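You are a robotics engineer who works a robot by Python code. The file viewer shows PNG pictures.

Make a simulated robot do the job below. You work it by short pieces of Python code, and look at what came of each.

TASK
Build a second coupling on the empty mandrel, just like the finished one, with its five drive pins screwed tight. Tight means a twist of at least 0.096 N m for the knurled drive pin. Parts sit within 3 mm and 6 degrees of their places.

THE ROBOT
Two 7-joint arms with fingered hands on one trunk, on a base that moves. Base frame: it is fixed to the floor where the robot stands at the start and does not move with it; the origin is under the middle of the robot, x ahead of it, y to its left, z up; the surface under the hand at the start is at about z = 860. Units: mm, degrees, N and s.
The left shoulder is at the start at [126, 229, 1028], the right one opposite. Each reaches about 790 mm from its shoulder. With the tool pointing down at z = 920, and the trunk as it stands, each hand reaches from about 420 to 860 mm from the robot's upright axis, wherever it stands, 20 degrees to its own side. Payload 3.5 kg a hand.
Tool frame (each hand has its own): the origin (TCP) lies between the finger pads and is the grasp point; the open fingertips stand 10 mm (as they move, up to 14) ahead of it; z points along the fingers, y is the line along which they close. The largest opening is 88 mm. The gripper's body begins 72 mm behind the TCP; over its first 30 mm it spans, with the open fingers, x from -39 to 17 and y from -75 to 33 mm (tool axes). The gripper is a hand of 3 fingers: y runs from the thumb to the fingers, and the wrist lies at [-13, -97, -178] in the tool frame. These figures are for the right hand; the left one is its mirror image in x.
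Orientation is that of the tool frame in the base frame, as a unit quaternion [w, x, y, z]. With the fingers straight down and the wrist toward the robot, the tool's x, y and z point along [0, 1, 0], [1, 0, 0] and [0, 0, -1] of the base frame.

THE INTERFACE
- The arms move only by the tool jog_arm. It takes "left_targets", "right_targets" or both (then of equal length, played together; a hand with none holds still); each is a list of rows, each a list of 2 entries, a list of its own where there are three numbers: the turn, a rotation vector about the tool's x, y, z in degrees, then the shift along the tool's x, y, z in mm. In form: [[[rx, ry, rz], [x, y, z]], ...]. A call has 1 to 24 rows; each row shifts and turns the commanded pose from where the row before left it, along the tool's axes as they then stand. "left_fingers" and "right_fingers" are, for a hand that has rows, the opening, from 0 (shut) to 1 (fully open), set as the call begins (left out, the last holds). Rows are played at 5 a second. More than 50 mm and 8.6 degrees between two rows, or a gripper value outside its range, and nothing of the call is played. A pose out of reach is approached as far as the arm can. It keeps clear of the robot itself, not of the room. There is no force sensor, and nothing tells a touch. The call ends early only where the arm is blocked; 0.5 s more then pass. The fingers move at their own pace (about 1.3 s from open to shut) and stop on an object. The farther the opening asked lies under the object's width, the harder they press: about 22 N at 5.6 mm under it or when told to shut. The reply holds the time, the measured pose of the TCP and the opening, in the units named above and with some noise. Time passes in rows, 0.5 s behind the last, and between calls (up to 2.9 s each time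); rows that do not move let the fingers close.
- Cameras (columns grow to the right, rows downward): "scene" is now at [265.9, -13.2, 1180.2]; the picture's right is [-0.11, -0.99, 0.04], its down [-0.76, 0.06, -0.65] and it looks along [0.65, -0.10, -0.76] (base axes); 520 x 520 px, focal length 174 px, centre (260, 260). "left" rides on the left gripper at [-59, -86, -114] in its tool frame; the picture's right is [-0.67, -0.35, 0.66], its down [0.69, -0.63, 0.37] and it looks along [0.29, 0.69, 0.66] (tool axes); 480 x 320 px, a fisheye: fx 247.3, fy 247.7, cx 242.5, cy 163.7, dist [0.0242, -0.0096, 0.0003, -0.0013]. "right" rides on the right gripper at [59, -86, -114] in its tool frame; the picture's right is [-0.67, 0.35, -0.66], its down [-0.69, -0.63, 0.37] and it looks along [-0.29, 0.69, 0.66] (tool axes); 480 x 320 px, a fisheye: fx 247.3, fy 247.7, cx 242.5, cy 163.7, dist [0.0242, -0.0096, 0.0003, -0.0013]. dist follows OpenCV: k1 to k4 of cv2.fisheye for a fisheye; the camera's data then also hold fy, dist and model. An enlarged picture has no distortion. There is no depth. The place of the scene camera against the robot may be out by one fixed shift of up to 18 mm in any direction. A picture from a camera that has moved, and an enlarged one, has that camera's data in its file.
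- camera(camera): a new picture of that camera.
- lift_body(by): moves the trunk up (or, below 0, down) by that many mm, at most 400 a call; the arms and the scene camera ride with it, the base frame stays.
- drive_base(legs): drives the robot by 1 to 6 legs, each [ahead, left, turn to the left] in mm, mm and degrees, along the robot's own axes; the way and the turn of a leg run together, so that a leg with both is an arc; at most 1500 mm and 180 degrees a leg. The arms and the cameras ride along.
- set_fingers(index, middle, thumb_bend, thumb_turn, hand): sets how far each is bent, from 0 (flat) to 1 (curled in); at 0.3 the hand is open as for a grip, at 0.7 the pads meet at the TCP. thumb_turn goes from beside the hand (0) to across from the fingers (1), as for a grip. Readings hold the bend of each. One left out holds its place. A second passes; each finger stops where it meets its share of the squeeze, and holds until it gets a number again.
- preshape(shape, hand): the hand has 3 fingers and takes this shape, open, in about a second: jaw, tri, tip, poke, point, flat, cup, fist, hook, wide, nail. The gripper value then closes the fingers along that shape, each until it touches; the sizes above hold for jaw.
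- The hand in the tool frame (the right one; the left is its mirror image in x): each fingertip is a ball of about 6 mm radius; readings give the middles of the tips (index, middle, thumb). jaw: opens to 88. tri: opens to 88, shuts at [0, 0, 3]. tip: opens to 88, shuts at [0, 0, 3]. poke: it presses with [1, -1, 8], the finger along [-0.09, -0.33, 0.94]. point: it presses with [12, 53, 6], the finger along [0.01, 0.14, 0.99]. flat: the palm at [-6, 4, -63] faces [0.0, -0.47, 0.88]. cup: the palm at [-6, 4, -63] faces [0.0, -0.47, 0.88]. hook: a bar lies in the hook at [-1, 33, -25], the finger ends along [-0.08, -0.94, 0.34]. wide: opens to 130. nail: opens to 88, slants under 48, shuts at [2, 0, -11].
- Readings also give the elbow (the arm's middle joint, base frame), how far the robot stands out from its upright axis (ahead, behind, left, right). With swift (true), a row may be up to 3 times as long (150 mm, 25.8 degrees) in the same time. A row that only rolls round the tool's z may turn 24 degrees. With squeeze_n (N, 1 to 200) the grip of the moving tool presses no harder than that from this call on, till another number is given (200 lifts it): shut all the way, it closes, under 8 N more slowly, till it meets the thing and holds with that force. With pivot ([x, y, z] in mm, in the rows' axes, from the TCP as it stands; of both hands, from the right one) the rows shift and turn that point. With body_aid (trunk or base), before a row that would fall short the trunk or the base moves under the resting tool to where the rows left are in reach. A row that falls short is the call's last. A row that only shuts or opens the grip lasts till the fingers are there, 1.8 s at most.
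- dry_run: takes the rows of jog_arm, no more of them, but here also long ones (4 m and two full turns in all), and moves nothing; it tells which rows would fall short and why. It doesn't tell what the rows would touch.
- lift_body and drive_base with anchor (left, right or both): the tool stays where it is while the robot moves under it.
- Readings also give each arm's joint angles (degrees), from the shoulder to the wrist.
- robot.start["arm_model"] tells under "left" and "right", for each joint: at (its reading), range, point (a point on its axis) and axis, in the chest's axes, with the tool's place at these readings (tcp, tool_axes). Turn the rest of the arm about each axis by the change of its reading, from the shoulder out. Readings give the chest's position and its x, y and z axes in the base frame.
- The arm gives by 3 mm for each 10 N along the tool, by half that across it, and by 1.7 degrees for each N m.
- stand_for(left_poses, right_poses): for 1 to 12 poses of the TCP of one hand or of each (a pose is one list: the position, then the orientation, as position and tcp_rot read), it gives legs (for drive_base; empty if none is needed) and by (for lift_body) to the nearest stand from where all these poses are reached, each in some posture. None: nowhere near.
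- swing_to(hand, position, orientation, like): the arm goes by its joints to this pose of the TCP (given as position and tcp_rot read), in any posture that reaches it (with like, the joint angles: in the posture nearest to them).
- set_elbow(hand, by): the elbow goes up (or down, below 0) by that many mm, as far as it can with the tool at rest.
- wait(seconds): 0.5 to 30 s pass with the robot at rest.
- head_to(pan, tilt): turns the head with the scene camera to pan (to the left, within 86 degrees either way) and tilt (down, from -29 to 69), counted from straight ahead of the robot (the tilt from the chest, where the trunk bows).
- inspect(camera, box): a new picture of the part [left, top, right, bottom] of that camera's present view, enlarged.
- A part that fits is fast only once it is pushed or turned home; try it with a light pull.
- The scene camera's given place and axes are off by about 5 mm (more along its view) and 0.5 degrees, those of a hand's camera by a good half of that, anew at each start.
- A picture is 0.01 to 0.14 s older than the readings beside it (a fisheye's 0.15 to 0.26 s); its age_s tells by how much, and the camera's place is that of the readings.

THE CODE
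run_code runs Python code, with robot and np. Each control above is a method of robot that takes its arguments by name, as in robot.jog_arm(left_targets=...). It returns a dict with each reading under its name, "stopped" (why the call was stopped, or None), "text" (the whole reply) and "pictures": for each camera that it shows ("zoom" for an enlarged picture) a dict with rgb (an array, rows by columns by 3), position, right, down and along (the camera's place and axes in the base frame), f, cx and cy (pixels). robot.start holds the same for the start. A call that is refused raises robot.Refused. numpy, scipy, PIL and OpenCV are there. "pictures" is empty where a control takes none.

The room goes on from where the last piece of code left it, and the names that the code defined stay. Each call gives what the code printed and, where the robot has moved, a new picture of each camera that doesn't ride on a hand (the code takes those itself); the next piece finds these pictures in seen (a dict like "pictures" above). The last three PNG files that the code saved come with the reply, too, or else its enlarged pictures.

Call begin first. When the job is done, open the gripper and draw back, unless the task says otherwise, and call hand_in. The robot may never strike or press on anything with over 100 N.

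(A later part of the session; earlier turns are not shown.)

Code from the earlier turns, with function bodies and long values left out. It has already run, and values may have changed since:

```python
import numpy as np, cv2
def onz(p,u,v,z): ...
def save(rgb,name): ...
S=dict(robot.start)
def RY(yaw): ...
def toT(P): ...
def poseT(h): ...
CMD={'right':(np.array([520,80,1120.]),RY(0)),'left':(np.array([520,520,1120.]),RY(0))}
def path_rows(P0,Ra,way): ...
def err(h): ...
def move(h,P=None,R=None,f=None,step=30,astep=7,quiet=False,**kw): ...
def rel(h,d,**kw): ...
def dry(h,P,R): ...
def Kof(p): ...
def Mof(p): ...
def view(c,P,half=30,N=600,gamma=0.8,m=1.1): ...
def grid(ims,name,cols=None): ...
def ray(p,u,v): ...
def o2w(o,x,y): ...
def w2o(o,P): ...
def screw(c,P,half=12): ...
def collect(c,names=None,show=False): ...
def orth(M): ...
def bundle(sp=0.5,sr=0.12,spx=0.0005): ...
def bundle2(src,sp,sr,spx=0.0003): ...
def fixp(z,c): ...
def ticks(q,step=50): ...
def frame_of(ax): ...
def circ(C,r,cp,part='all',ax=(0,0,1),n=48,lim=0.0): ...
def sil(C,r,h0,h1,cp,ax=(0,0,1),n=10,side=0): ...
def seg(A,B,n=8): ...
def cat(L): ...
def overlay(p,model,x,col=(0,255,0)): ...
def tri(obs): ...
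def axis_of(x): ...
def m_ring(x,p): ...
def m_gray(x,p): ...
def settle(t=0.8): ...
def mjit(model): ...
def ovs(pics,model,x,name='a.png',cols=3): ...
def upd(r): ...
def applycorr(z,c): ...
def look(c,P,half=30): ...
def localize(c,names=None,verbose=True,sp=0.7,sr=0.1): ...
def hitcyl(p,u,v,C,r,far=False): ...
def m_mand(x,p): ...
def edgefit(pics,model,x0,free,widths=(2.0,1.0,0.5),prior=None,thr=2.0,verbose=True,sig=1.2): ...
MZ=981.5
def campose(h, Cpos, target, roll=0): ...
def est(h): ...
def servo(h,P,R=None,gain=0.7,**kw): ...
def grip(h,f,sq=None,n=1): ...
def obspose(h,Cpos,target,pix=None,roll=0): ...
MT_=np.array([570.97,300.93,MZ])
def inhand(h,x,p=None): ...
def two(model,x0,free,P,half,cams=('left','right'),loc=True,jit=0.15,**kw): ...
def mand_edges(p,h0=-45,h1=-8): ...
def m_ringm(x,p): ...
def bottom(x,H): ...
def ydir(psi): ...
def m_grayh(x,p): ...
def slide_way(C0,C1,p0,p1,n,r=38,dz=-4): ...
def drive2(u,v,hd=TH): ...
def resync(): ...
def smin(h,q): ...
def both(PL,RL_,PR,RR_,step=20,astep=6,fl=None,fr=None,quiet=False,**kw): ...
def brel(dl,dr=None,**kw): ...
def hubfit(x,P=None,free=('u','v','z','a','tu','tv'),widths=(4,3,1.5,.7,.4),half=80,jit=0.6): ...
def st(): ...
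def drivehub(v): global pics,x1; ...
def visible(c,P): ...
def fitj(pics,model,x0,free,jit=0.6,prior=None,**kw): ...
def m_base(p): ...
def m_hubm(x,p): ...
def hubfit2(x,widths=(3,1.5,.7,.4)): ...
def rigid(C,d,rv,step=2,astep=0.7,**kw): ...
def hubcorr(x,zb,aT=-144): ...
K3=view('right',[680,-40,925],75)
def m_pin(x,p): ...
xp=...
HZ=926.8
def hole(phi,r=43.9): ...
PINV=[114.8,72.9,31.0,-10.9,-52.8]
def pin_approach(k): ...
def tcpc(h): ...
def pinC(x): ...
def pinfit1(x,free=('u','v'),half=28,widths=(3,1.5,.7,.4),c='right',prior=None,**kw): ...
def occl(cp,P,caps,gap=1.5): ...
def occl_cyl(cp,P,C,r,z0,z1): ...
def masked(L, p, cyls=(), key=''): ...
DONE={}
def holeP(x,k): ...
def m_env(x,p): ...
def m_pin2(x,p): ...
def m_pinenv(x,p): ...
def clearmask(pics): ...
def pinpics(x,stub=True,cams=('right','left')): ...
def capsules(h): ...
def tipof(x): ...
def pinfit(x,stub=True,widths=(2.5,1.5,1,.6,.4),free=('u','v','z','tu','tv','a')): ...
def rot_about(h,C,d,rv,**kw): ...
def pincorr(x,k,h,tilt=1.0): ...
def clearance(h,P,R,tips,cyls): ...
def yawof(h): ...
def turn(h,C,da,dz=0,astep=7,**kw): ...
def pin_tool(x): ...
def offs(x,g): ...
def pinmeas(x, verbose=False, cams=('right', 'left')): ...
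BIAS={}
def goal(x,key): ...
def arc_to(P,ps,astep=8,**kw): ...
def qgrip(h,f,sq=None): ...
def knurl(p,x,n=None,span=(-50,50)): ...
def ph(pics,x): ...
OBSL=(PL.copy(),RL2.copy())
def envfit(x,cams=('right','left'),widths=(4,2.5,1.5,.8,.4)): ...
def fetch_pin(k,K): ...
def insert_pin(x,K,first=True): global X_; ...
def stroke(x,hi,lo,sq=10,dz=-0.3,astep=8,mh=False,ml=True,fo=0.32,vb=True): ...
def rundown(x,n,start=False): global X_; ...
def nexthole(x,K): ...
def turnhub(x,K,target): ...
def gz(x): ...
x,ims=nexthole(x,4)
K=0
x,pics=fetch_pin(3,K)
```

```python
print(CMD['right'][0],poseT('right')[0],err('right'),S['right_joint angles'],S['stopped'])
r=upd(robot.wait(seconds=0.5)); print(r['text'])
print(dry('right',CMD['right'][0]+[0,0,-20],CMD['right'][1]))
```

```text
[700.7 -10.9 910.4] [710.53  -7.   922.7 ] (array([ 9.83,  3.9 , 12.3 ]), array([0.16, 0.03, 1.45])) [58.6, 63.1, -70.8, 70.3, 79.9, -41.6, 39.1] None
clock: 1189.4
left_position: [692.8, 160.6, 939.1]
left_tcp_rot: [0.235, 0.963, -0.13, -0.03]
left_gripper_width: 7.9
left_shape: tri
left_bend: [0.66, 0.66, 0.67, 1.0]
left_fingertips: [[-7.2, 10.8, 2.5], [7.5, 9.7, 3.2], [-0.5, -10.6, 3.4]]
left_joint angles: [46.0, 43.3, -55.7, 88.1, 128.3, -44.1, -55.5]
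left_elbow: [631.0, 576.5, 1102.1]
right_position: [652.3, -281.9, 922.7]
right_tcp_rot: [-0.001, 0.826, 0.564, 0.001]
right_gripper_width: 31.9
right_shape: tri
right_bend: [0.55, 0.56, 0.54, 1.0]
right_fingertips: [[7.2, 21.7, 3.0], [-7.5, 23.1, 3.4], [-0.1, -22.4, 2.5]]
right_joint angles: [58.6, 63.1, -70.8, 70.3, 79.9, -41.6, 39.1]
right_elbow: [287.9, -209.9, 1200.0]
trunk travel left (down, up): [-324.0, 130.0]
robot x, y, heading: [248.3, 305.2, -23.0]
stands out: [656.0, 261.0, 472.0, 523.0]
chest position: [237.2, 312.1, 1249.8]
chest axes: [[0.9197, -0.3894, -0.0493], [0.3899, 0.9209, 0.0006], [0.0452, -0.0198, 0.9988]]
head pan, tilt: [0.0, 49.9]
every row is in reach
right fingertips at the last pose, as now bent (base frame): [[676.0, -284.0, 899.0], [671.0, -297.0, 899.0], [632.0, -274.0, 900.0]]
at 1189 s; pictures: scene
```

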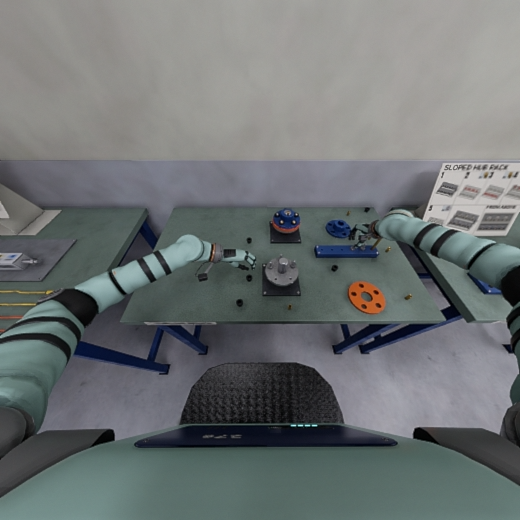

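```python
def play(h,way,f=None,quiet=False,**kw):
    r=None
    for i in range(0,len(way),24):
        w=way[i:i+24]
        a={h+'_targets':path_rows(*CMD[h],w)}
        if f is not None: a[h+'_fingers']=float(f)
        r=upd(robot.jog_arm(**a,**kw))
        CMD[h]=(w[-1][0].copy(),w[-1][1].copy())
        e=err(h); odd=[l for l in r['text'].split('\n') if l.split(':')[0] not in r and 'joints allow' not in l]
        if odd: print('NOTE',odd)
        if r['stopped'] or np.linalg.norm(e[0])>6 or np.linalg.norm(e[1])>1.3:
            settle(); e=err(h)
            if r['stopped'] or np.linalg.norm(e[0])>5 or np.linalg.norm(e[1])>1.3:
                CMD[h]=poseT(h); raise RuntimeError('move off: %s %s %s'%(r['stopped'],e,odd))
    if not quiet:
        e=err(h); print(h,'at',poseT(h)[0],'err',e[0],e[1],'w',r[h+'_gripper_width'])
    return r
CMD['right']=(est('right')[0],poseT('right')[1])
rel('right',[0,0,40],step=10)
move('right',[700.7,PINV[3],978],RY(0))
x,pics=fetch_pin(3,K)
grid([ims[0]]+[overlay(p,mjit(m_pinenv),x) for p in(pics[0],pics[2])],'a.png',3)
```

```text
right at [711.1   -6.55 962.3 ] err [ 0.45 -0.13 -0.29] [-0.16 -0.03  0.  ] w 31.9
right at [700.65 -10.84 975.2 ] err [-0.05  0.06 -2.8 ] [-0.35  0.09 -0.04] w 31.9
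{'u': 701.05, 'v': -10.21} med 0.109 [66] off [[-0.0, -0.0, 0.0]]
{'u': 699.05, 'v': -10.95, 'z': 888.73} med 0.05 [73] off [[-0.0, 0.0, 0.0]]
grip right 0 w 12.4 [[7.0, 9.2, 2.9], [-7.5, 10.4, 3.5], [0.1, -13.7, 1.7]] 
{'u': 698.01, 'v': -10.97, 'z': 902.4, 'tu': 0.27, 'tv': 0.77} med 0.079 [53] off [[-0.0, -0.0, 0.0]]
pin in tool [-0.89 -1.57  9.35] [[7.0, 9.2, 2.9], [-7.5, 10.4, 3.5], [0.1, -13.7, 1.7]]
{'u': 534.47, 'v': 322.67, 'z': 938.99, 'tu': 0.58, 'tv': 1.14, 'a': -213.55} med 0.083 [51, 88, 52, 59] off [[0.0, 1.1, 0.3], [1.4, 0.2, -0.1]]
tip [-0.02 -2.64  4.8 ] [[8.4, 8.8, 2.9], [-6.6, 10.1, 2.9], [-0.2, -14.1, 2.8]]
at 1209 s; pictures: scene, a.png
```

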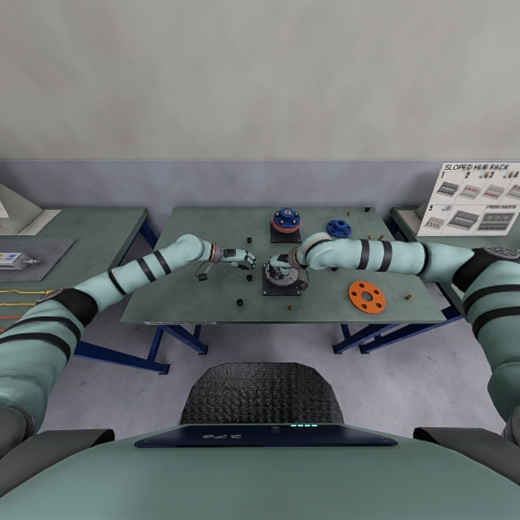

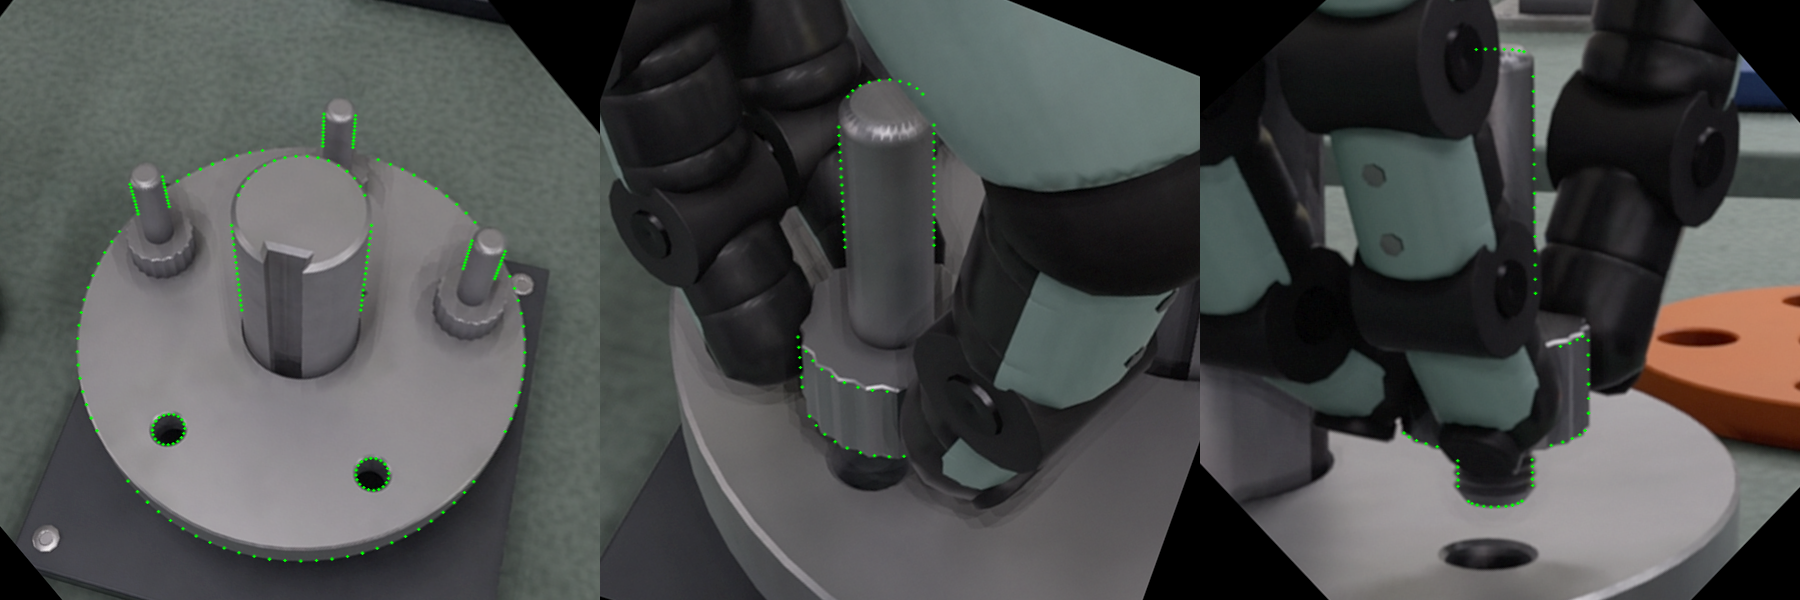

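```python
print(err('right')); CMD['right']=(est('right')[0],CMD['right'][1])
x,pics=insert_pin(x,K)
ovs([pics[0],pics[2]],m_pinenv,x,cols=2)
```

```text
(array([ 0.92, -0.63, -4.  ]), array([-0.49, -0.3 , -0.08]))
{'u': 534.47, 'v': 325.79, 'z': 937.81, 'tu': -0.43, 'tv': 0.3, 'a': -213.88} med 0.073 [50, 79, 57, 52] off [[0.6, 0.2, 1.3], [1.5, 0.2, -0.1]]
tip [-0.05  0.37  3.61]
{'u': 534.6, 'v': 325.31, 'z': 932.79, 'tu': -3.01, 'tv': -1.51, 'a': -213.71} med 0.076 [39, 79, 24, 40] off [[0.2, 0.7, 0.4], [1.4, 0.5, 0.1]]
tip in [ 0.5   0.24 -1.4 ]
grip right 0.3 w 27.4 [[7.4, 19.2, 2.5], [-7.2, 18.8, 2.8], [0.1, -19.5, 2.3]] 
{'u': 534.2, 'v': 325.07, 'z': 932.42, 'tu': 0.24, 'tv': -0.1, 'a': -213.55} med 0.068 [58, 64, 67, 46] off [[-0.4, 1.3, 1.2], [1.5, 0.7, 0.1]]
tip free [-0.26 -0.08 -1.78]
at 1217 s; pictures: scene, a.png
```

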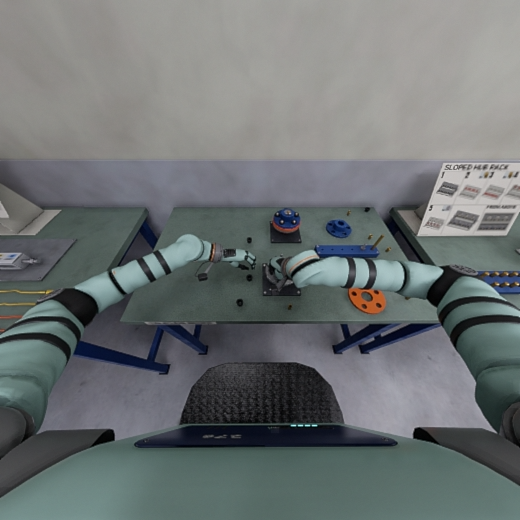

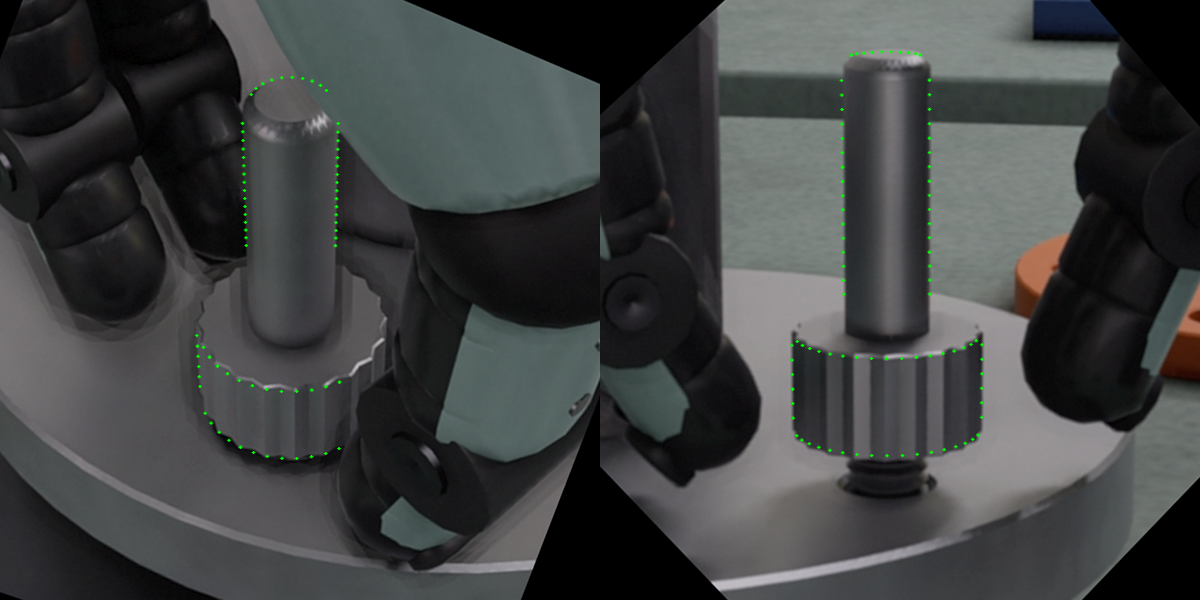

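```python
FO=np.zeros(3)   # reading minus true TCP near the hub
def stroke(x,hi,lo,sq=10,dz=-0.3,astep=8,mh=False,ml=True,fo=0.32,vb=True,zt=None):
    global FO
    dr=poseT('right')[0]-CMD['right'][0]
    if np.abs(dr).max()>1.5: CMD['right']=(CMD['right'][0]+0.7*dr,CMD['right'][1])
    G_=lambda: np.array([x['u'],x['v'],zt or gz(x)])+FO
    arc_to(G_(),hi); e=G_()-poseT('right')[0]
    if mh:
        x,_=pinmeas(x); e=G_()-FO-x['tcp']
    b=np.zeros(3)
    if np.abs(e).max()>(0.7 if mh else 1.5): b=e*(1 if mh else 0.6); rel('right',b,quiet=True)
    qgrip('right',0,sq); t0=S['right_fingertips']
    arc_to(G_()+[0,0,b[2]+(dz if gz(x)>HZ+9.0 else 0)],lo,astep=astep); t1=S['right_fingertips']
    qgrip('right',fo); pics=None
    if S['right_gripper_width']<25: settle(0.8)
    x=dict(x,z=max(x['z']-0.24,HZ+0.8))
    if ml:
        x,pics=pinmeas(x); FO=0.5*FO+0.5*(est('right')[0]-x['tcp'])
    fm=lambda t:' '.join('%.0f,%.0f'%(a[0],a[1]) for a in t)
    if ml and vb: print('gap %.2f a %.1f'%(x['z']-HZ,x['a']),x['_n'],'e',e.round(1),'dr',dr.round(1),'tcpz %.1f'%(x['tcp'][2]-HZ),fm(t0),'->',fm(t1),ph(pics,x))
    return x,pics
x,pics=pinmeas(x); FO=est('right')[0]-x['tcp']; print(FO)
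x,pics=rundown(x,12,True)
save(pics[2]['rgb'][::2,::2],'a.png')
```

```text
[-0.62  0.19  1.09]
gap 5.42 a -213.9 [57, 61, 66, 47] e [ 0.8 -2.6  0.1] dr [-1.5 -1.3  1.9] tcpz 13.8 7,12 -8,12 0,-12 -> 7,11 -8,11 -1,-12 [(4.1, 7.3), (4.7, 3.8)]
gap 4.80 a -212.9 [66, 61, 65, 37] e [ 1.2 -0.2  1.1] dr [1.  0.1 2.4] tcpz 11.5 8,9 -7,10 1,-15 -> 8,9 -7,10 1,-14 [(9.0, 7.1), (9.6, 4.5)]
gap 4.11 a -213.5 [66, 61, 70, 38] e [ 0.1 -0.2 -0.5] dr [0.  0.7 0.6] tcpz 12.9 8,9 -7,12 0,-11 -> 8,9 -8,12 0,-11 [(2.0, 6.5), (3.0, 3.4)]
gap 3.32 a -214.5 [63, 62, 71, 36] e [ 1.  -0.6  0.8] dr [ 0.8 -0.4  2.6] tcpz 11.0 8,10 -8,11 -1,-16 -> 6,10 -8,11 0,-13 [(11.9, 6.7), (12.9, 4.1)]
gap 2.63 a -214.9 [55, 61, 69, 48] e [ 0.5 -1.7 -0. ] dr [0.5 0.3 0.3] tcpz 10.7 8,10 -8,11 1,-14 -> 7,9 -8,11 0,-13 [(0.0, 6.3), (0.7, 4.1)]
at 1320 s; pictures: scene, a.png
```

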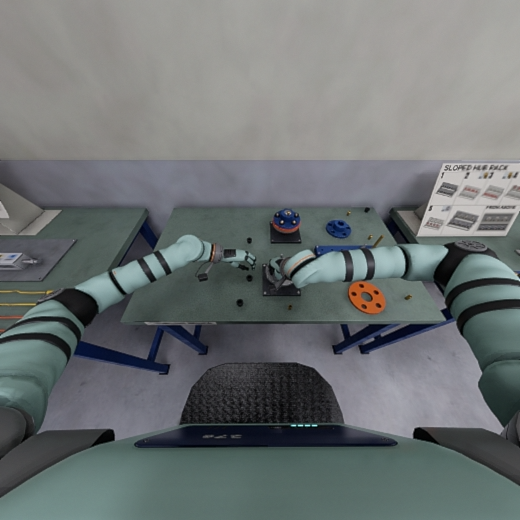

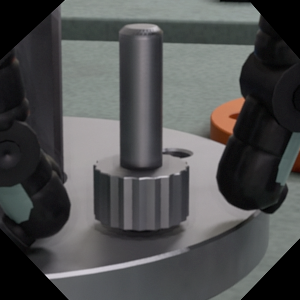

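```python
x,pics=rundown(x,13)
save(pics[2]['rgb'],'a.png')
```

```text
gap 1.91 a -214.7 [64, 66, 71, 38] e [ 0.3 -0.3 -0.2] dr [-0.8  0.7 -0. ] tcpz 9.8 8,9 -7,11 1,-16 -> 8,9 -8,9 1,-14 [(18.7, 5.7), (0.1, 3.4)]
gap 1.24 a -212.2 [61, 61, 81, 41] e [ 1.   0.4 -1.2] dr [-1.3  1.   0.5] tcpz 9.1 8,8 -8,9 0,-16 -> 7,8 -7,8 0,-16 [(12.5, 6.7), (15.2, 4.2)]
gap 0.88 a -212.8 [67, 63, 80, 44] e [ 1.7  0.  -1.7] dr [-0.2  0.3 -0.8] tcpz 9.1 7,15 -8,13 0,-16 -> 8,9 -8,11 -3,-13 [(16.2, 6.4), (18.4, 2.9)]
gap -0.41 a -215.1 [1, 47, 31, 42] e [-0.4  1.1 -1.8] dr [-1.7  0.2  0.5] tcpz 9.1 8,12 -8,13 0,-17 -> 7,4 -7,5 5,-2 [(3.9, 0.9), (12.6, 0.4)]
Traceback (most recent call last):
  File "code99", line 2, in <module>
    x,pics=rundown(x,13)
           ~~~~~~~^^^^^^
  File "code88", line 28, in rundown
    assert x['_n'][2]>35 and x['_n'][0]>35
           ^^^^^^^^^^^^^^^^^^^^^^^^^^^^^^^
AssertionError
at 1386 s; pictures: scene, 2007_zoom.png, 2008_zoom.png, 2009_zoom.png
```

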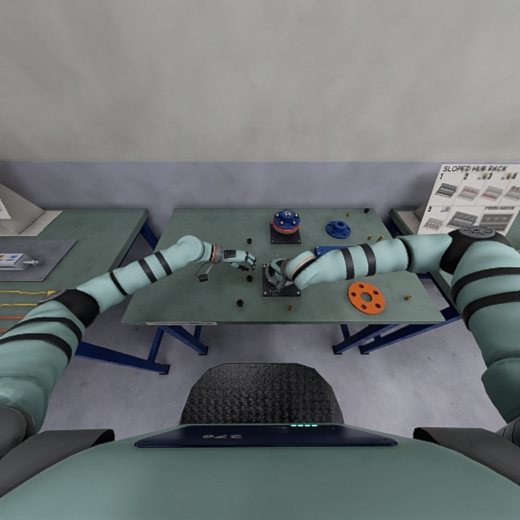

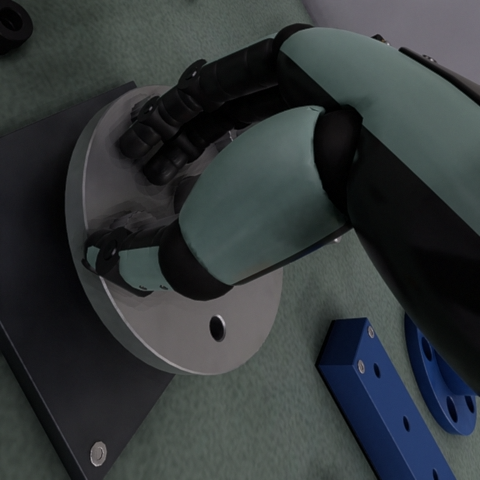

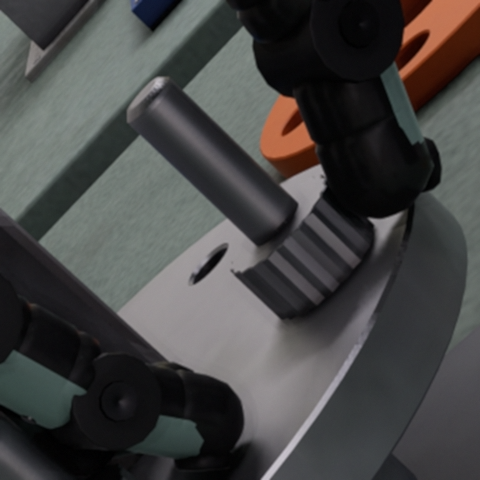

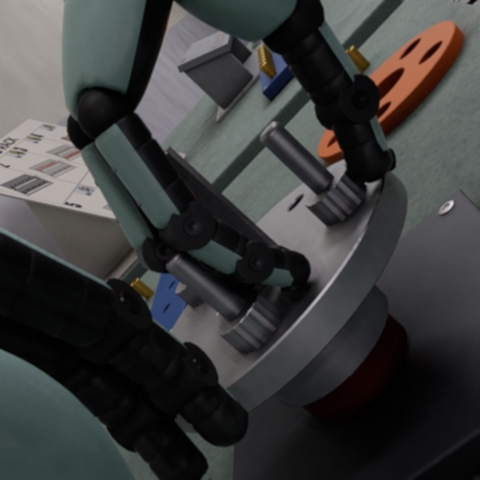

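```python
x=dict(X_,z=927.6); print(S['right_fingertips'],poseT('right')[0]-holeP(x,0),err('right'))
qgrip('right',0.38); rel('right',[0,0,75],step=10)
DONE[0]=927.6
move('right',[560,230,1020],RY(10),quiet=True); CMD['right']=(est('right')[0],CMD['right'][1])
b=view('right',[MT_[0],MT_[1],HZ+12],76)
grid([ticks(b),view('left',[MT_[0],MT_[1],HZ+12],76)],'a.png')
```

```text
[[8.4, 20.9, 4.0], [-7.2, 19.8, 2.7], [0.1, -21.3, 4.1]] [-1.66 -1.14 10.8 ] (array([-0.48,  0.29,  3.02]), array([-0.07, -0.47,  0.36]))
right at [ 533.88  326.28 1009.8 ] err [-0.03  1.56  0.22] [-0.24 -0.27  0.2 ] w 33.4
at 1391 s; pictures: scene, a.png
```

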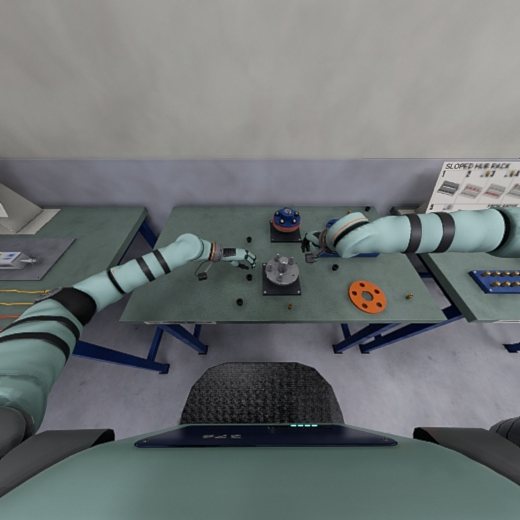

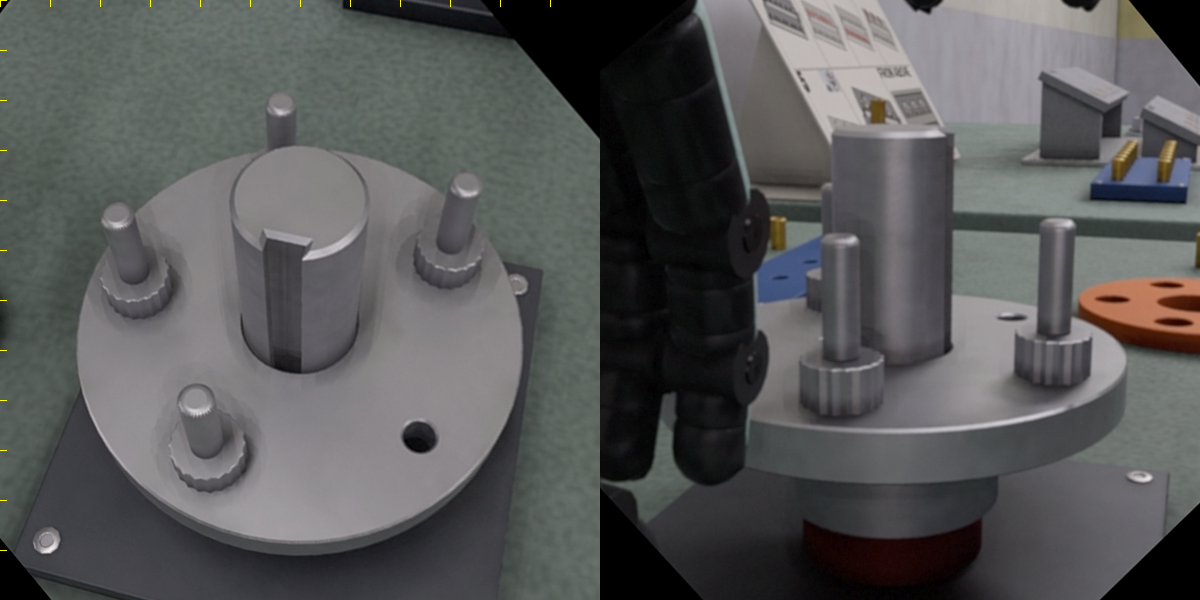

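```python
Q=onz(b,419,436,HZ)-MT_; a1=np.degrees(np.arctan2(Q[1],Q[0]))%360; print(a1)
x,ims=envfit(dict(x,a=a1-72-360))
BIAS['lo']=FO.copy()
def turnhub(x,K,target):
    ph0=x['a']+72*K; ph0=(ph0-target+180)%360-180+target
    move('left',OBSL[0]+[0,60,40],quiet=True)
    qgrip('right',0.36)
    Hh=holeP(x,K)
    if CMD['right'][0][2]>1000:
        move('right',Hh+[0,0,90],RY(ph0-85),quiet=True); move('right',Hh+[0,0,30]+FO,step=12,quiet=True)
        CMD['right']=(est('right')[0],CMD['right'][1])
    arc_to(Hh+[0,0,9.6]+FO,ph0-85)
    qgrip('right',0,10); print(S['right_fingertips'])
    turn('right',np.array([MT_[0],MT_[1],HZ])+FO,target-ph0,astep=3)
    print(S['right_fingertips'])
    qgrip('right',0.38); settle(0.5)
    rel('right',[0,0,75],step=12,quiet=True)
    return dict(x,a=x['a']+target-ph0)
x,ims=nexthole(x,0)
CMD['right']=(est('right')[0],CMD['right'][1])
XA=dict(x); K=1
print((x['a']+72*K)%360)
grid(ims,'a.png')
```

```text
237.09701203497679
{'a': -195.24} med 0.08 [190, 124] off [[0.2, 0.0, 0.4], [1.7, 1.0, 0.2]]
[[8.0, 10.8, 3.3], [-7.7, 12.1, 3.2], [0.1, -11.3, 1.2]]
[[7.0, 9.9, 3.2], [-7.1, 10.8, 3.1], [0.0, -12.8, 3.1]]
[64.6, 61.5, -65.2, 124.4, 70.8, -87.3, 96.1] [ 366.46  -68.98 1216.2 ]
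{'a': -288.62} med 0.088 [179, 103] off [[0.1, 0.9, 1.2], [0.6, 1.2, 0.8]]
143.37827617873546
at 1415 s; pictures: scene, a.png
```

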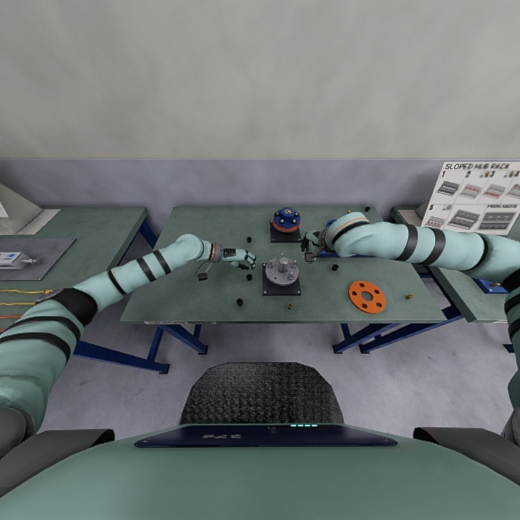

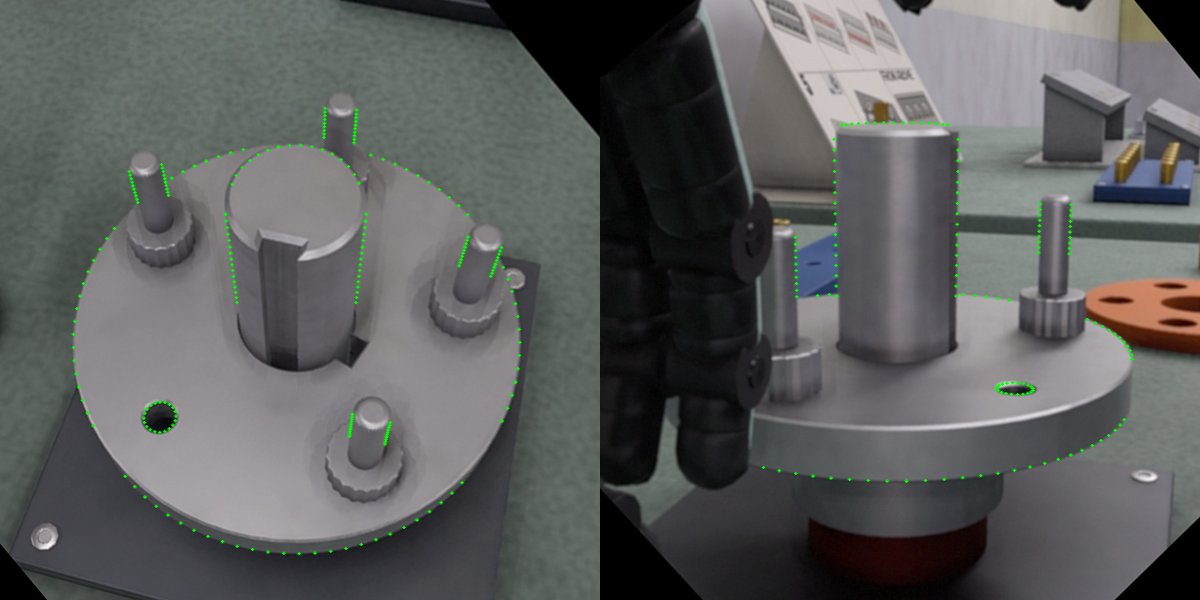

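```python
B_=onz(K3,471,322,888.4); o,d=ray(K3,508,73); t_=((B_-o)[:2]@d[:2])/(d[:2]@d[:2]); print(B_,o+t_*d)
def pin_approach(k,yaw=-12):
    P=np.array([700.7,PINV[k],888.4])
    move('right',P+[0,0,115],RY(yaw),f=0.36,quiet=True)
    move('right',P+[0,0,50],step=15,quiet=True); CMD['right']=(est('right')[0],CMD['right'][1])
    move('right',P+[0,0,22],step=10,quiet=True)
    a=view('right',P+[0,0,16],28)
    x=fitj([a],m_pin,dict(xp,u=P[0],v=P[1],z=P[2]),['u','v'],jit=0.01,widths=(5,3,1.5,.7,.4))
    return x,a
xx,a=pin_approach(4)
grid([overlay(a,m_pin,xx),view('scene',[700,-70,940],90)],'a.png')
```

```text
[700.52 -95.83 888.4 ] [700.61 -95.63 971.04]
{'u': 699.79, 'v': -51.91} med 0.054 [67] off [[0.0, 0.0, -0.0]]
at 1422 s; pictures: scene, a.png
```

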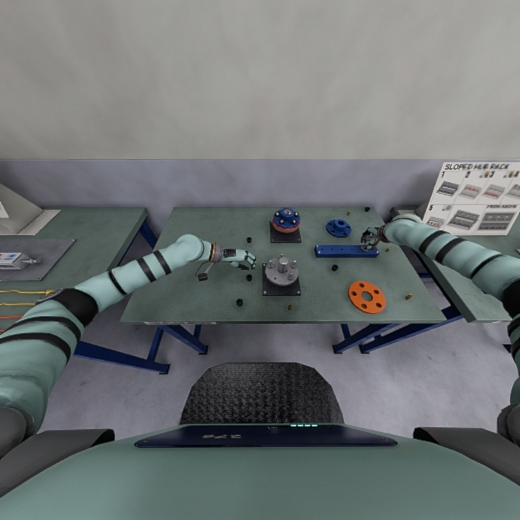

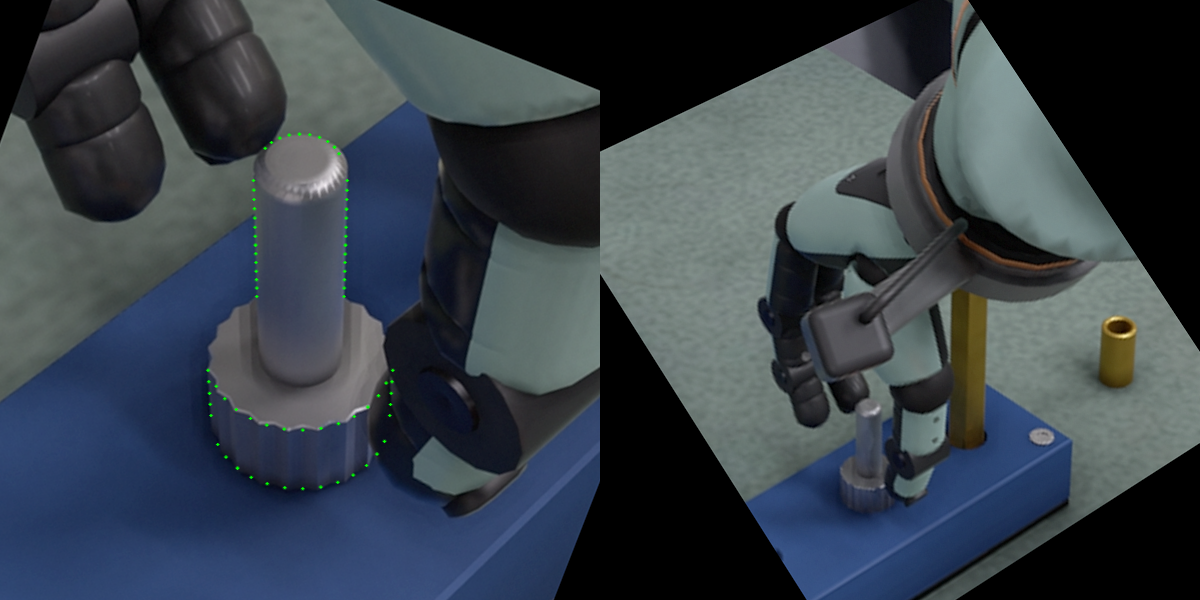

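```python
_pa=pin_approach
pin_approach=lambda k:(xx,a)
x,pics=fetch_pin(4,K)
pin_approach=_pa
grid([overlay(p,mjit(m_pinenv),x) for p in(pics[0],pics[2])],'a.png',2)
```

```text
{'u': 700.57, 'v': -51.97, 'z': 889.13} med 0.05 [71] off [[-0.0, -0.0, 0.0]]
grip right 0 w 17.9 [[6.3, 13.2, 2.0], [-7.7, 10.5, 3.2], [1.2, -13.0, 0.5]] 
{'u': 699.36, 'v': -51.61, 'z': 903.02, 'tu': 1.75, 'tv': -1.29} med 0.044 [60] off [[-0.0, -0.0, 0.0]]
pin in tool [ 0.27 -1.03  9.83] [[6.2, 11.0, 2.2], [-8.5, 8.9, 3.3], [1.2, -13.7, 2.5]]
{'u': 533.59, 'v': 324.26, 'z': 940.26, 'tu': 0.71, 'tv': 3.06, 'a': -288.53} med 0.075 [61, 65, 54, 67] off [[-0.1, -0.5, -1.2], [0.2, 0.9, 0.7]]
tip [-2.24 -3.16  6.07] [[5.0, 10.3, 3.1], [-8.5, 8.9, 3.3], [-0.3, -14.7, 2.1]]
at 1436 s; pictures: scene, a.png
```

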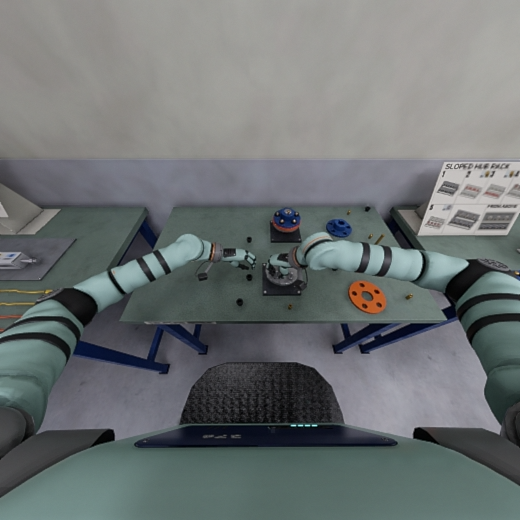

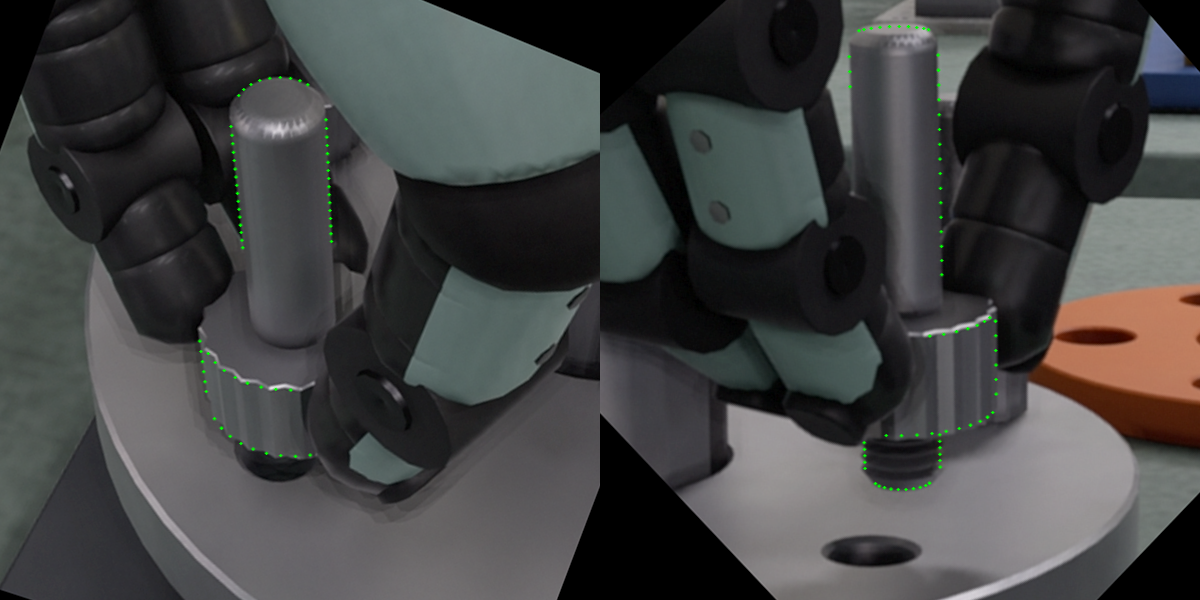

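```python
print(err('right')); CMD['right']=(est('right')[0],CMD['right'][1])
x,pics=insert_pin(x,K)
ovs([pics[0],pics[2]],m_pinenv,x,cols=2)
```

```text
(array([-1.05, -1.54, -3.6 ]), array([-0.27, -0.31,  0.44]))
{'u': 535.33, 'v': 327.06, 'z': 938.2, 'tu': 0.08, 'tv': 0.14, 'a': -288.97} med 0.067 [64, 61, 58, 55] off [[0.5, 0.1, 0.9], [0.3, 0.6, 0.5]]
tip [-0.62 -0.26  4.  ]
{'u': 535.62, 'v': 327.01, 'z': 937.54, 'tu': 0.23, 'tv': 0.19, 'a': -288.85} med 0.07 [63, 59, 56, 55] off [[0.3, 0.2, 1.0], [0.3, 0.5, 0.5]]
tip [-0.3  -0.24  3.34]
{'u': 535.77, 'v': 327.08, 'z': 932.36, 'tu': 0.53, 'tv': -0.04, 'a': -288.85} med 0.075 [64, 59, 45, 43] off [[-0.5, -0.4, 0.7], [0.4, 0.4, 0.5]]
tip in [-0.18 -0.14 -1.84]
grip right 0.3 w 26.8 [[7.5, 18.3, 4.0], [-8.5, 19.8, 2.6], [-1.2, -18.9, 1.8]] 
{'u': 535.32, 'v': 326.74, 'z': 932.52, 'tu': 0.05, 'tv': -0.1, 'a': -288.85} med 0.067 [58, 43, 57, 52] off [[-0.4, -0.6, 0.1], [0.6, 0.5, 0.4]]
tip free [-0.57 -0.47 -1.68]
at 1445 s; pictures: scene, a.png
```

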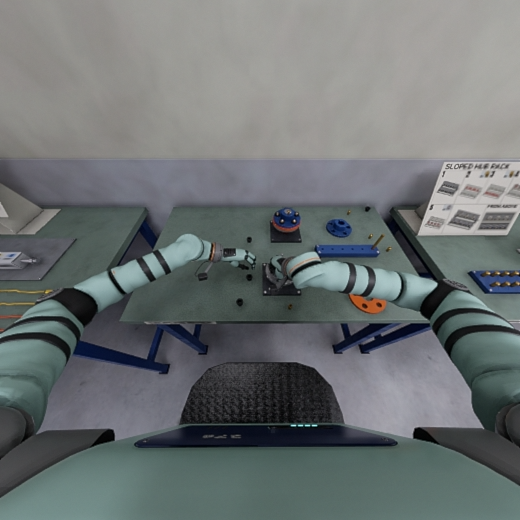

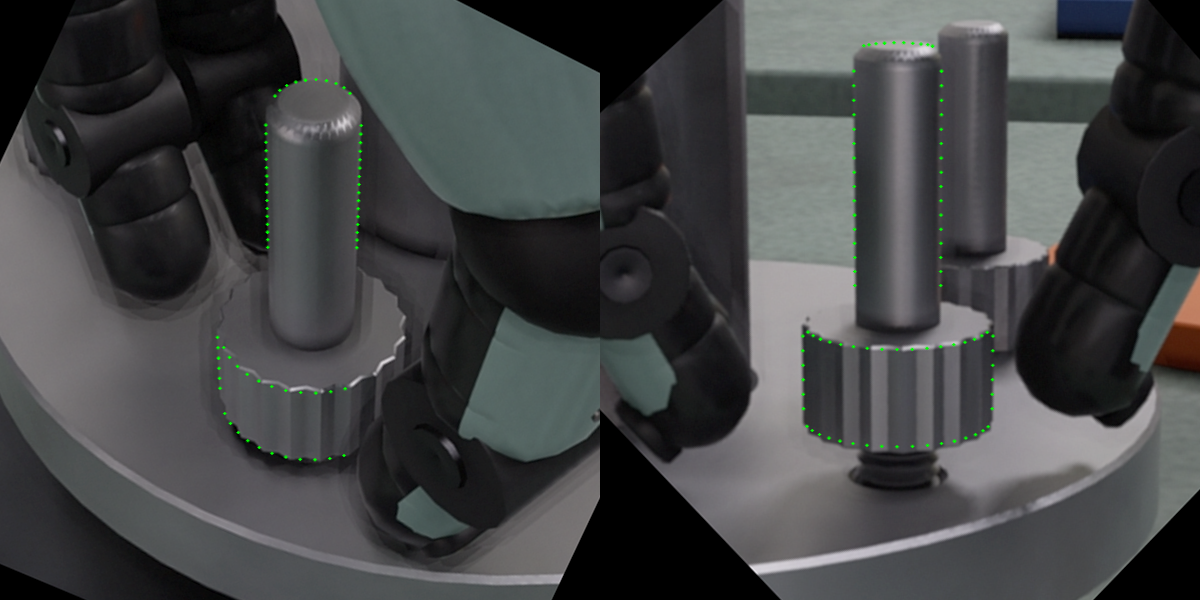

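```python
_m_env=m_env
def m_env(x,p):
    L=_m_env(x,p); cy=[(MT_,16,HZ,MZ+1)]
    if 'u' in x: cy+=[(pinC(x),11,x['z']-1,x['z']+10),(pinC(x),6,x['z'],x['z']+37)]
    for k,z in DONE.items():
        if k==x.get('skip',-1): continue
        Hh=holeP(x,k); C=np.array([Hh[0],Hh[1],z])
        L+=masked([sil(C,4.0,19,33,p['position'],n=10),circ(C+[0,0,35.1],3.4,p['position'],'far',n=20,lim=0.3)],p,cy,'q%d'%k)
    return L
x,pics=pinmeas(x,True); FO=est('right')[0]-x['tcp']; print(FO)
x,pics=rundown(x,12,True)
save(pics[2]['rgb'][::2,::2],'a.png')
```

```text
{'z': 932.52, 'a': -288.03, 'du': -0.24, 'dv': -0.04} med 0.078 [58, 73, 61, 84] off [[-0.4, -0.6, 0.0], [0.6, 1.1, 0.6]]
[-0.28  0.43  0.02]
gap 5.52 a -287.6 [67, 74, 58, 79] e [ 1.3 -0.5 -0.1] dr [0.1 0.7 2.6] tcpz 13.9 8,10 -7,12 0,-12 -> 8,10 -8,11 1,-12 [(8.8, 7.8), (9.9, 4.0)]
gap 5.00 a -287.7 [65, 72, 57, 78] e [ 0.2 -0.4 -0.1] dr [-0.1  0.3  0.4] tcpz 12.6 7,10 -8,10 0,-14 -> 7,10 -8,11 -2,-13 [(1.3, 6.9), (1.3, 4.6)]
gap 4.15 a -288.3 [72, 73, 67, 74] e [ 1.4  0.4 -1.2] dr [ 0.5 -1.4  0. ] tcpz 12.0 8,12 -6,13 0,-13 -> 8,9 -7,12 -0,-11 [(11.2, 7.2), (12.4, 4.5)]
gap 3.48 a -288.4 [65, 69, 57, 74] e [-0.8 -0.2  0.8] dr [ 0.9  0.1 -0.7] tcpz 11.1 7,11 -7,10 1,-14 -> 8,10 -7,9 1,-14 [(9.6, 6.8), (11.4, 4.3)]
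gap 2.73 a -289.1 [60, 66, 71, 74] e [ 0.  -0.5 -1.1] dr [ 1.3 -0.1  1.3] tcpz 12.0 7,10 -8,12 -0,-13 -> 7,10 -8,12 -1,-12 [(19.5, 6.7), (0.2, 4.3)]
at 1546 s; pictures: scene, a.png
```

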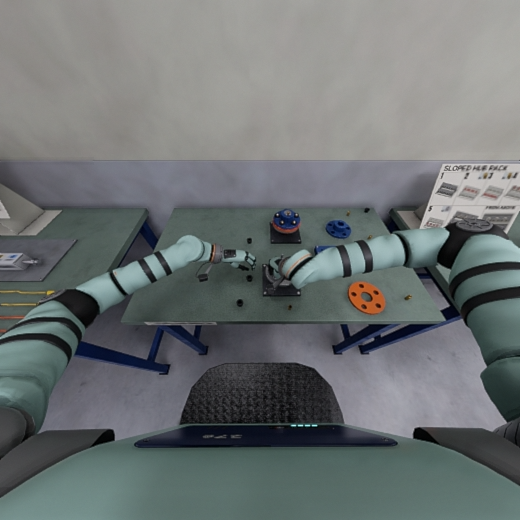

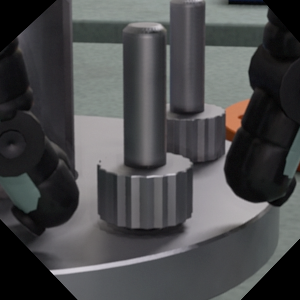

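```python
x,pics=rundown(x,6)
for i in range(4):
    if x['z']-HZ<0.97: break
    ph0=(x['a']+72*K)%360
    x,pics=stroke(x,ph0-44.6,ph0-110)
save(pics[2]['rgb'],'a.png')
```

```text
gap 1.86 a -289.2 [65, 72, 68, 72] e [-0.8  0.4 -1. ] dr [-0.8 -0.1  1.3] tcpz 11.2 8,8 -7,11 -0,-14 -> 8,8 -7,12 0,-13 [(4.3, 6.6), (4.6, 3.7)]
gap 1.12 a -288.5 [67, 72, 65, 62] e [-0.8  0.9 -0.1] dr [-1.  -0.1 -0.9] tcpz 9.5 7,14 -7,12 -1,-17 -> 7,10 -7,9 0,-13 [(19.6, 6.2), (0.6, 3.8)]
gap 0.93 a -288.7 [62, 90, 69, 74] e [-0.7 -0.  -0.5] dr [-0.7 -0.1  0.3] tcpz 9.1 8,10 -7,10 0,-14 -> 8,10 -6,12 -3,-12 [(11.7, 8.2), (11.4, 7.3)]
at 1607 s; pictures: scene, a.png
```

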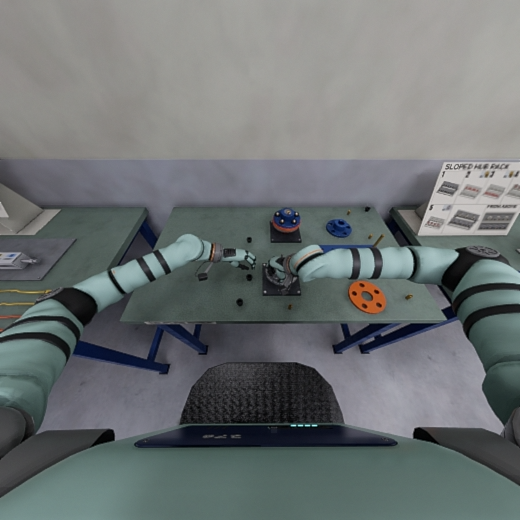

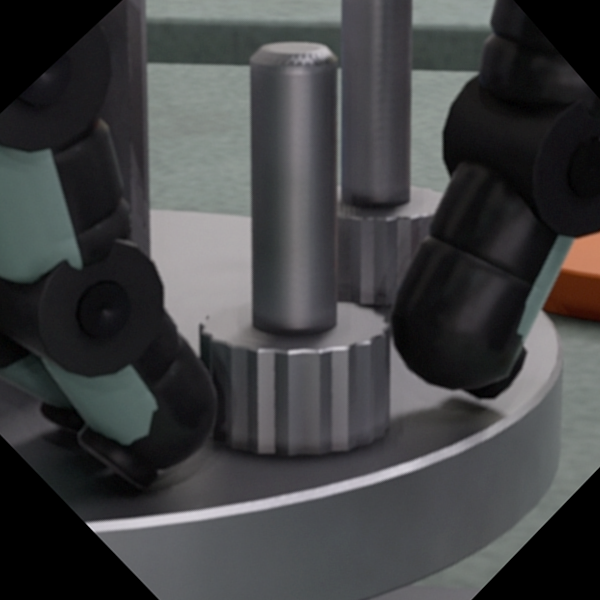

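```python
DONE[1]=927.6
def envfit(x,cams=('right','left'),widths=(4,2.5,1.5,.8,.4),vb=True):
    y={'a':x['a']}; pics=[]; caps=capsules('right')+capsules('left')
    for c in cams:
        b=view(c,[MT_[0],MT_[1],HZ+12],76); b['grp']=c; b['caps']=caps; pics.append(b)
    y=fitj(pics,m_env,y,['a'],widths=widths,jit=1.0,verbose=vb)
    return dict(x,a=y['a']),[overlay(p,mjit(m_env),y) for p in pics]
x.pop('skip',None)
ph0=(x['a']+72)%360
move('left',OBSL[0]+[-10,70,40],quiet=True)
qgrip('right',0.36); CMD['right']=(est('right')[0],CMD['right'][1])
arc_to(holeP(x,1)+[0,0,9.6]+FO,ph0-85)
qgrip('right',0,10); print(S['right_fingertips'])
HCc=np.array([MT_[0],MT_[1],HZ])+FO
turn('right',HCc,76-ph0,astep=3)
x,ims=envfit(dict(x,a=-356))
for it in range(3):
    if abs(x['a']+360)<0.4: break
    turn('right',HCc,-(x['a']+360),astep=1.5); x,ims=envfit(dict(x,a=-360))
grip('right',0.38); x,ims=envfit(x)
grid(ims,'a.png')
```

```text
[[8.1, 14.3, 4.7], [-7.3, 13.7, 2.9], [0.3, -16.3, 2.7]]
{'a': -351.65} med 0.099 [130, 127] off [[-0.4, 1.1, 0.5], [1.4, 1.7, 1.5]]
{'a': -360.06} med 0.084 [119, 133] off [[0.8, -0.4, 0.8], [1.2, 1.9, 1.5]]
grip right 0.38 w 34.9 [[6.9, 22.0, 3.3], [-8.8, 23.6, 3.4], [-0.5, -23.9, 2.6]] 
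{'a': -359.85} med 0.078 [126, 133] off [[-0.1, 0.0, 0.6], [1.2, 1.9, 1.6]]
at 1621 s; pictures: scene, a.png
```

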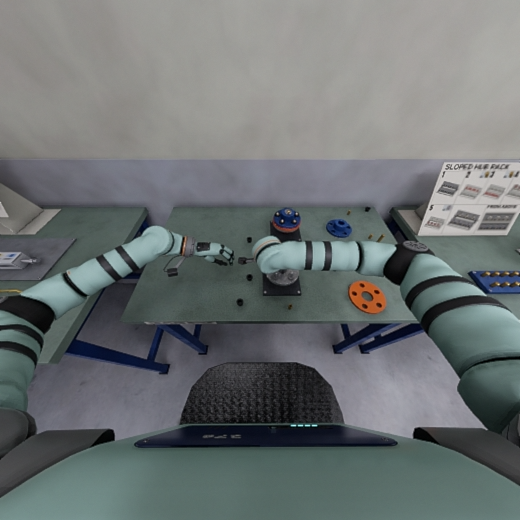

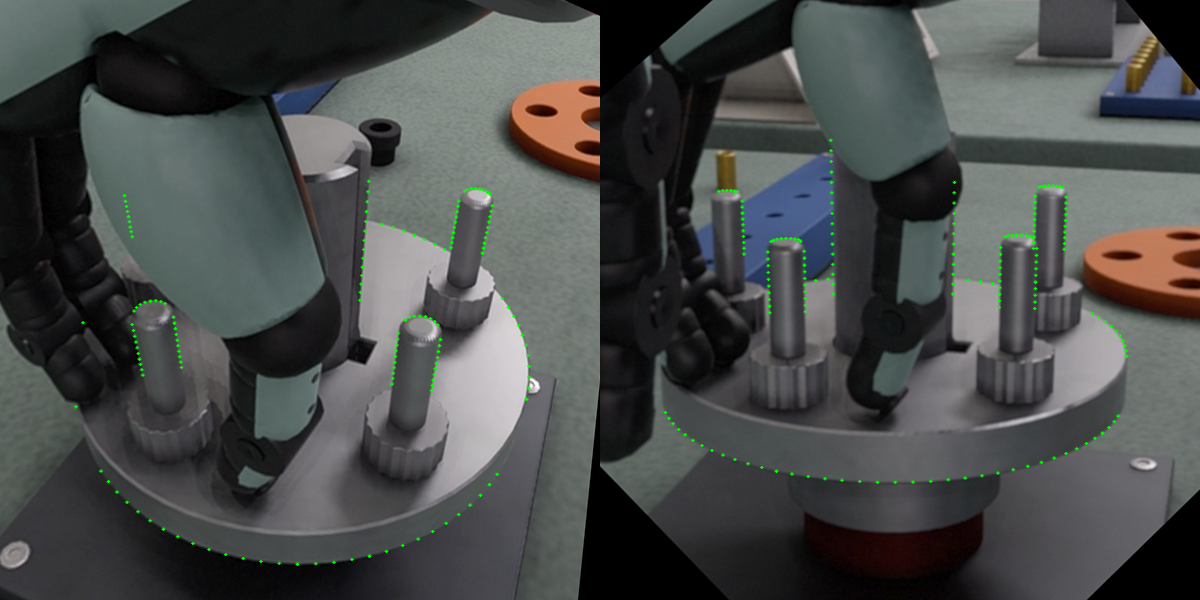

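```python
rel('right',[0,0,85],step=12,quiet=True)
move('right',[555,245,1020],RY(15),quiet=True); CMD['right']=(est('right')[0],CMD['right'][1])
localize('right')
SL=np.array([MT_[0]-15,MT_[1],HZ])
a=view('right',SL,16); a2=view('right',SL+[4,0,54],16)
move('right',[690,-130,1040],RY(0),quiet=True)
KP=np.array([700.6,-95.7,971.0])
b=view('right',KP,16); b2=view('right',KP-[0,0,45],55)
move('right',[690,-110,1010],RY(-30),quiet=True)
c1=view('right',KP,16); c2=view('right',KP-[0,0,45],55)
grid([ticks(q) for q in(a,a2,b,b2,c1,c2)],'a.png',3)
```

```text
loc right ['mFR', 'fFL'] [-0.29  0.55  0.16  0.06 -0.01 -0.02] res 0.2
at 1632 s; pictures: scene, a.png
```

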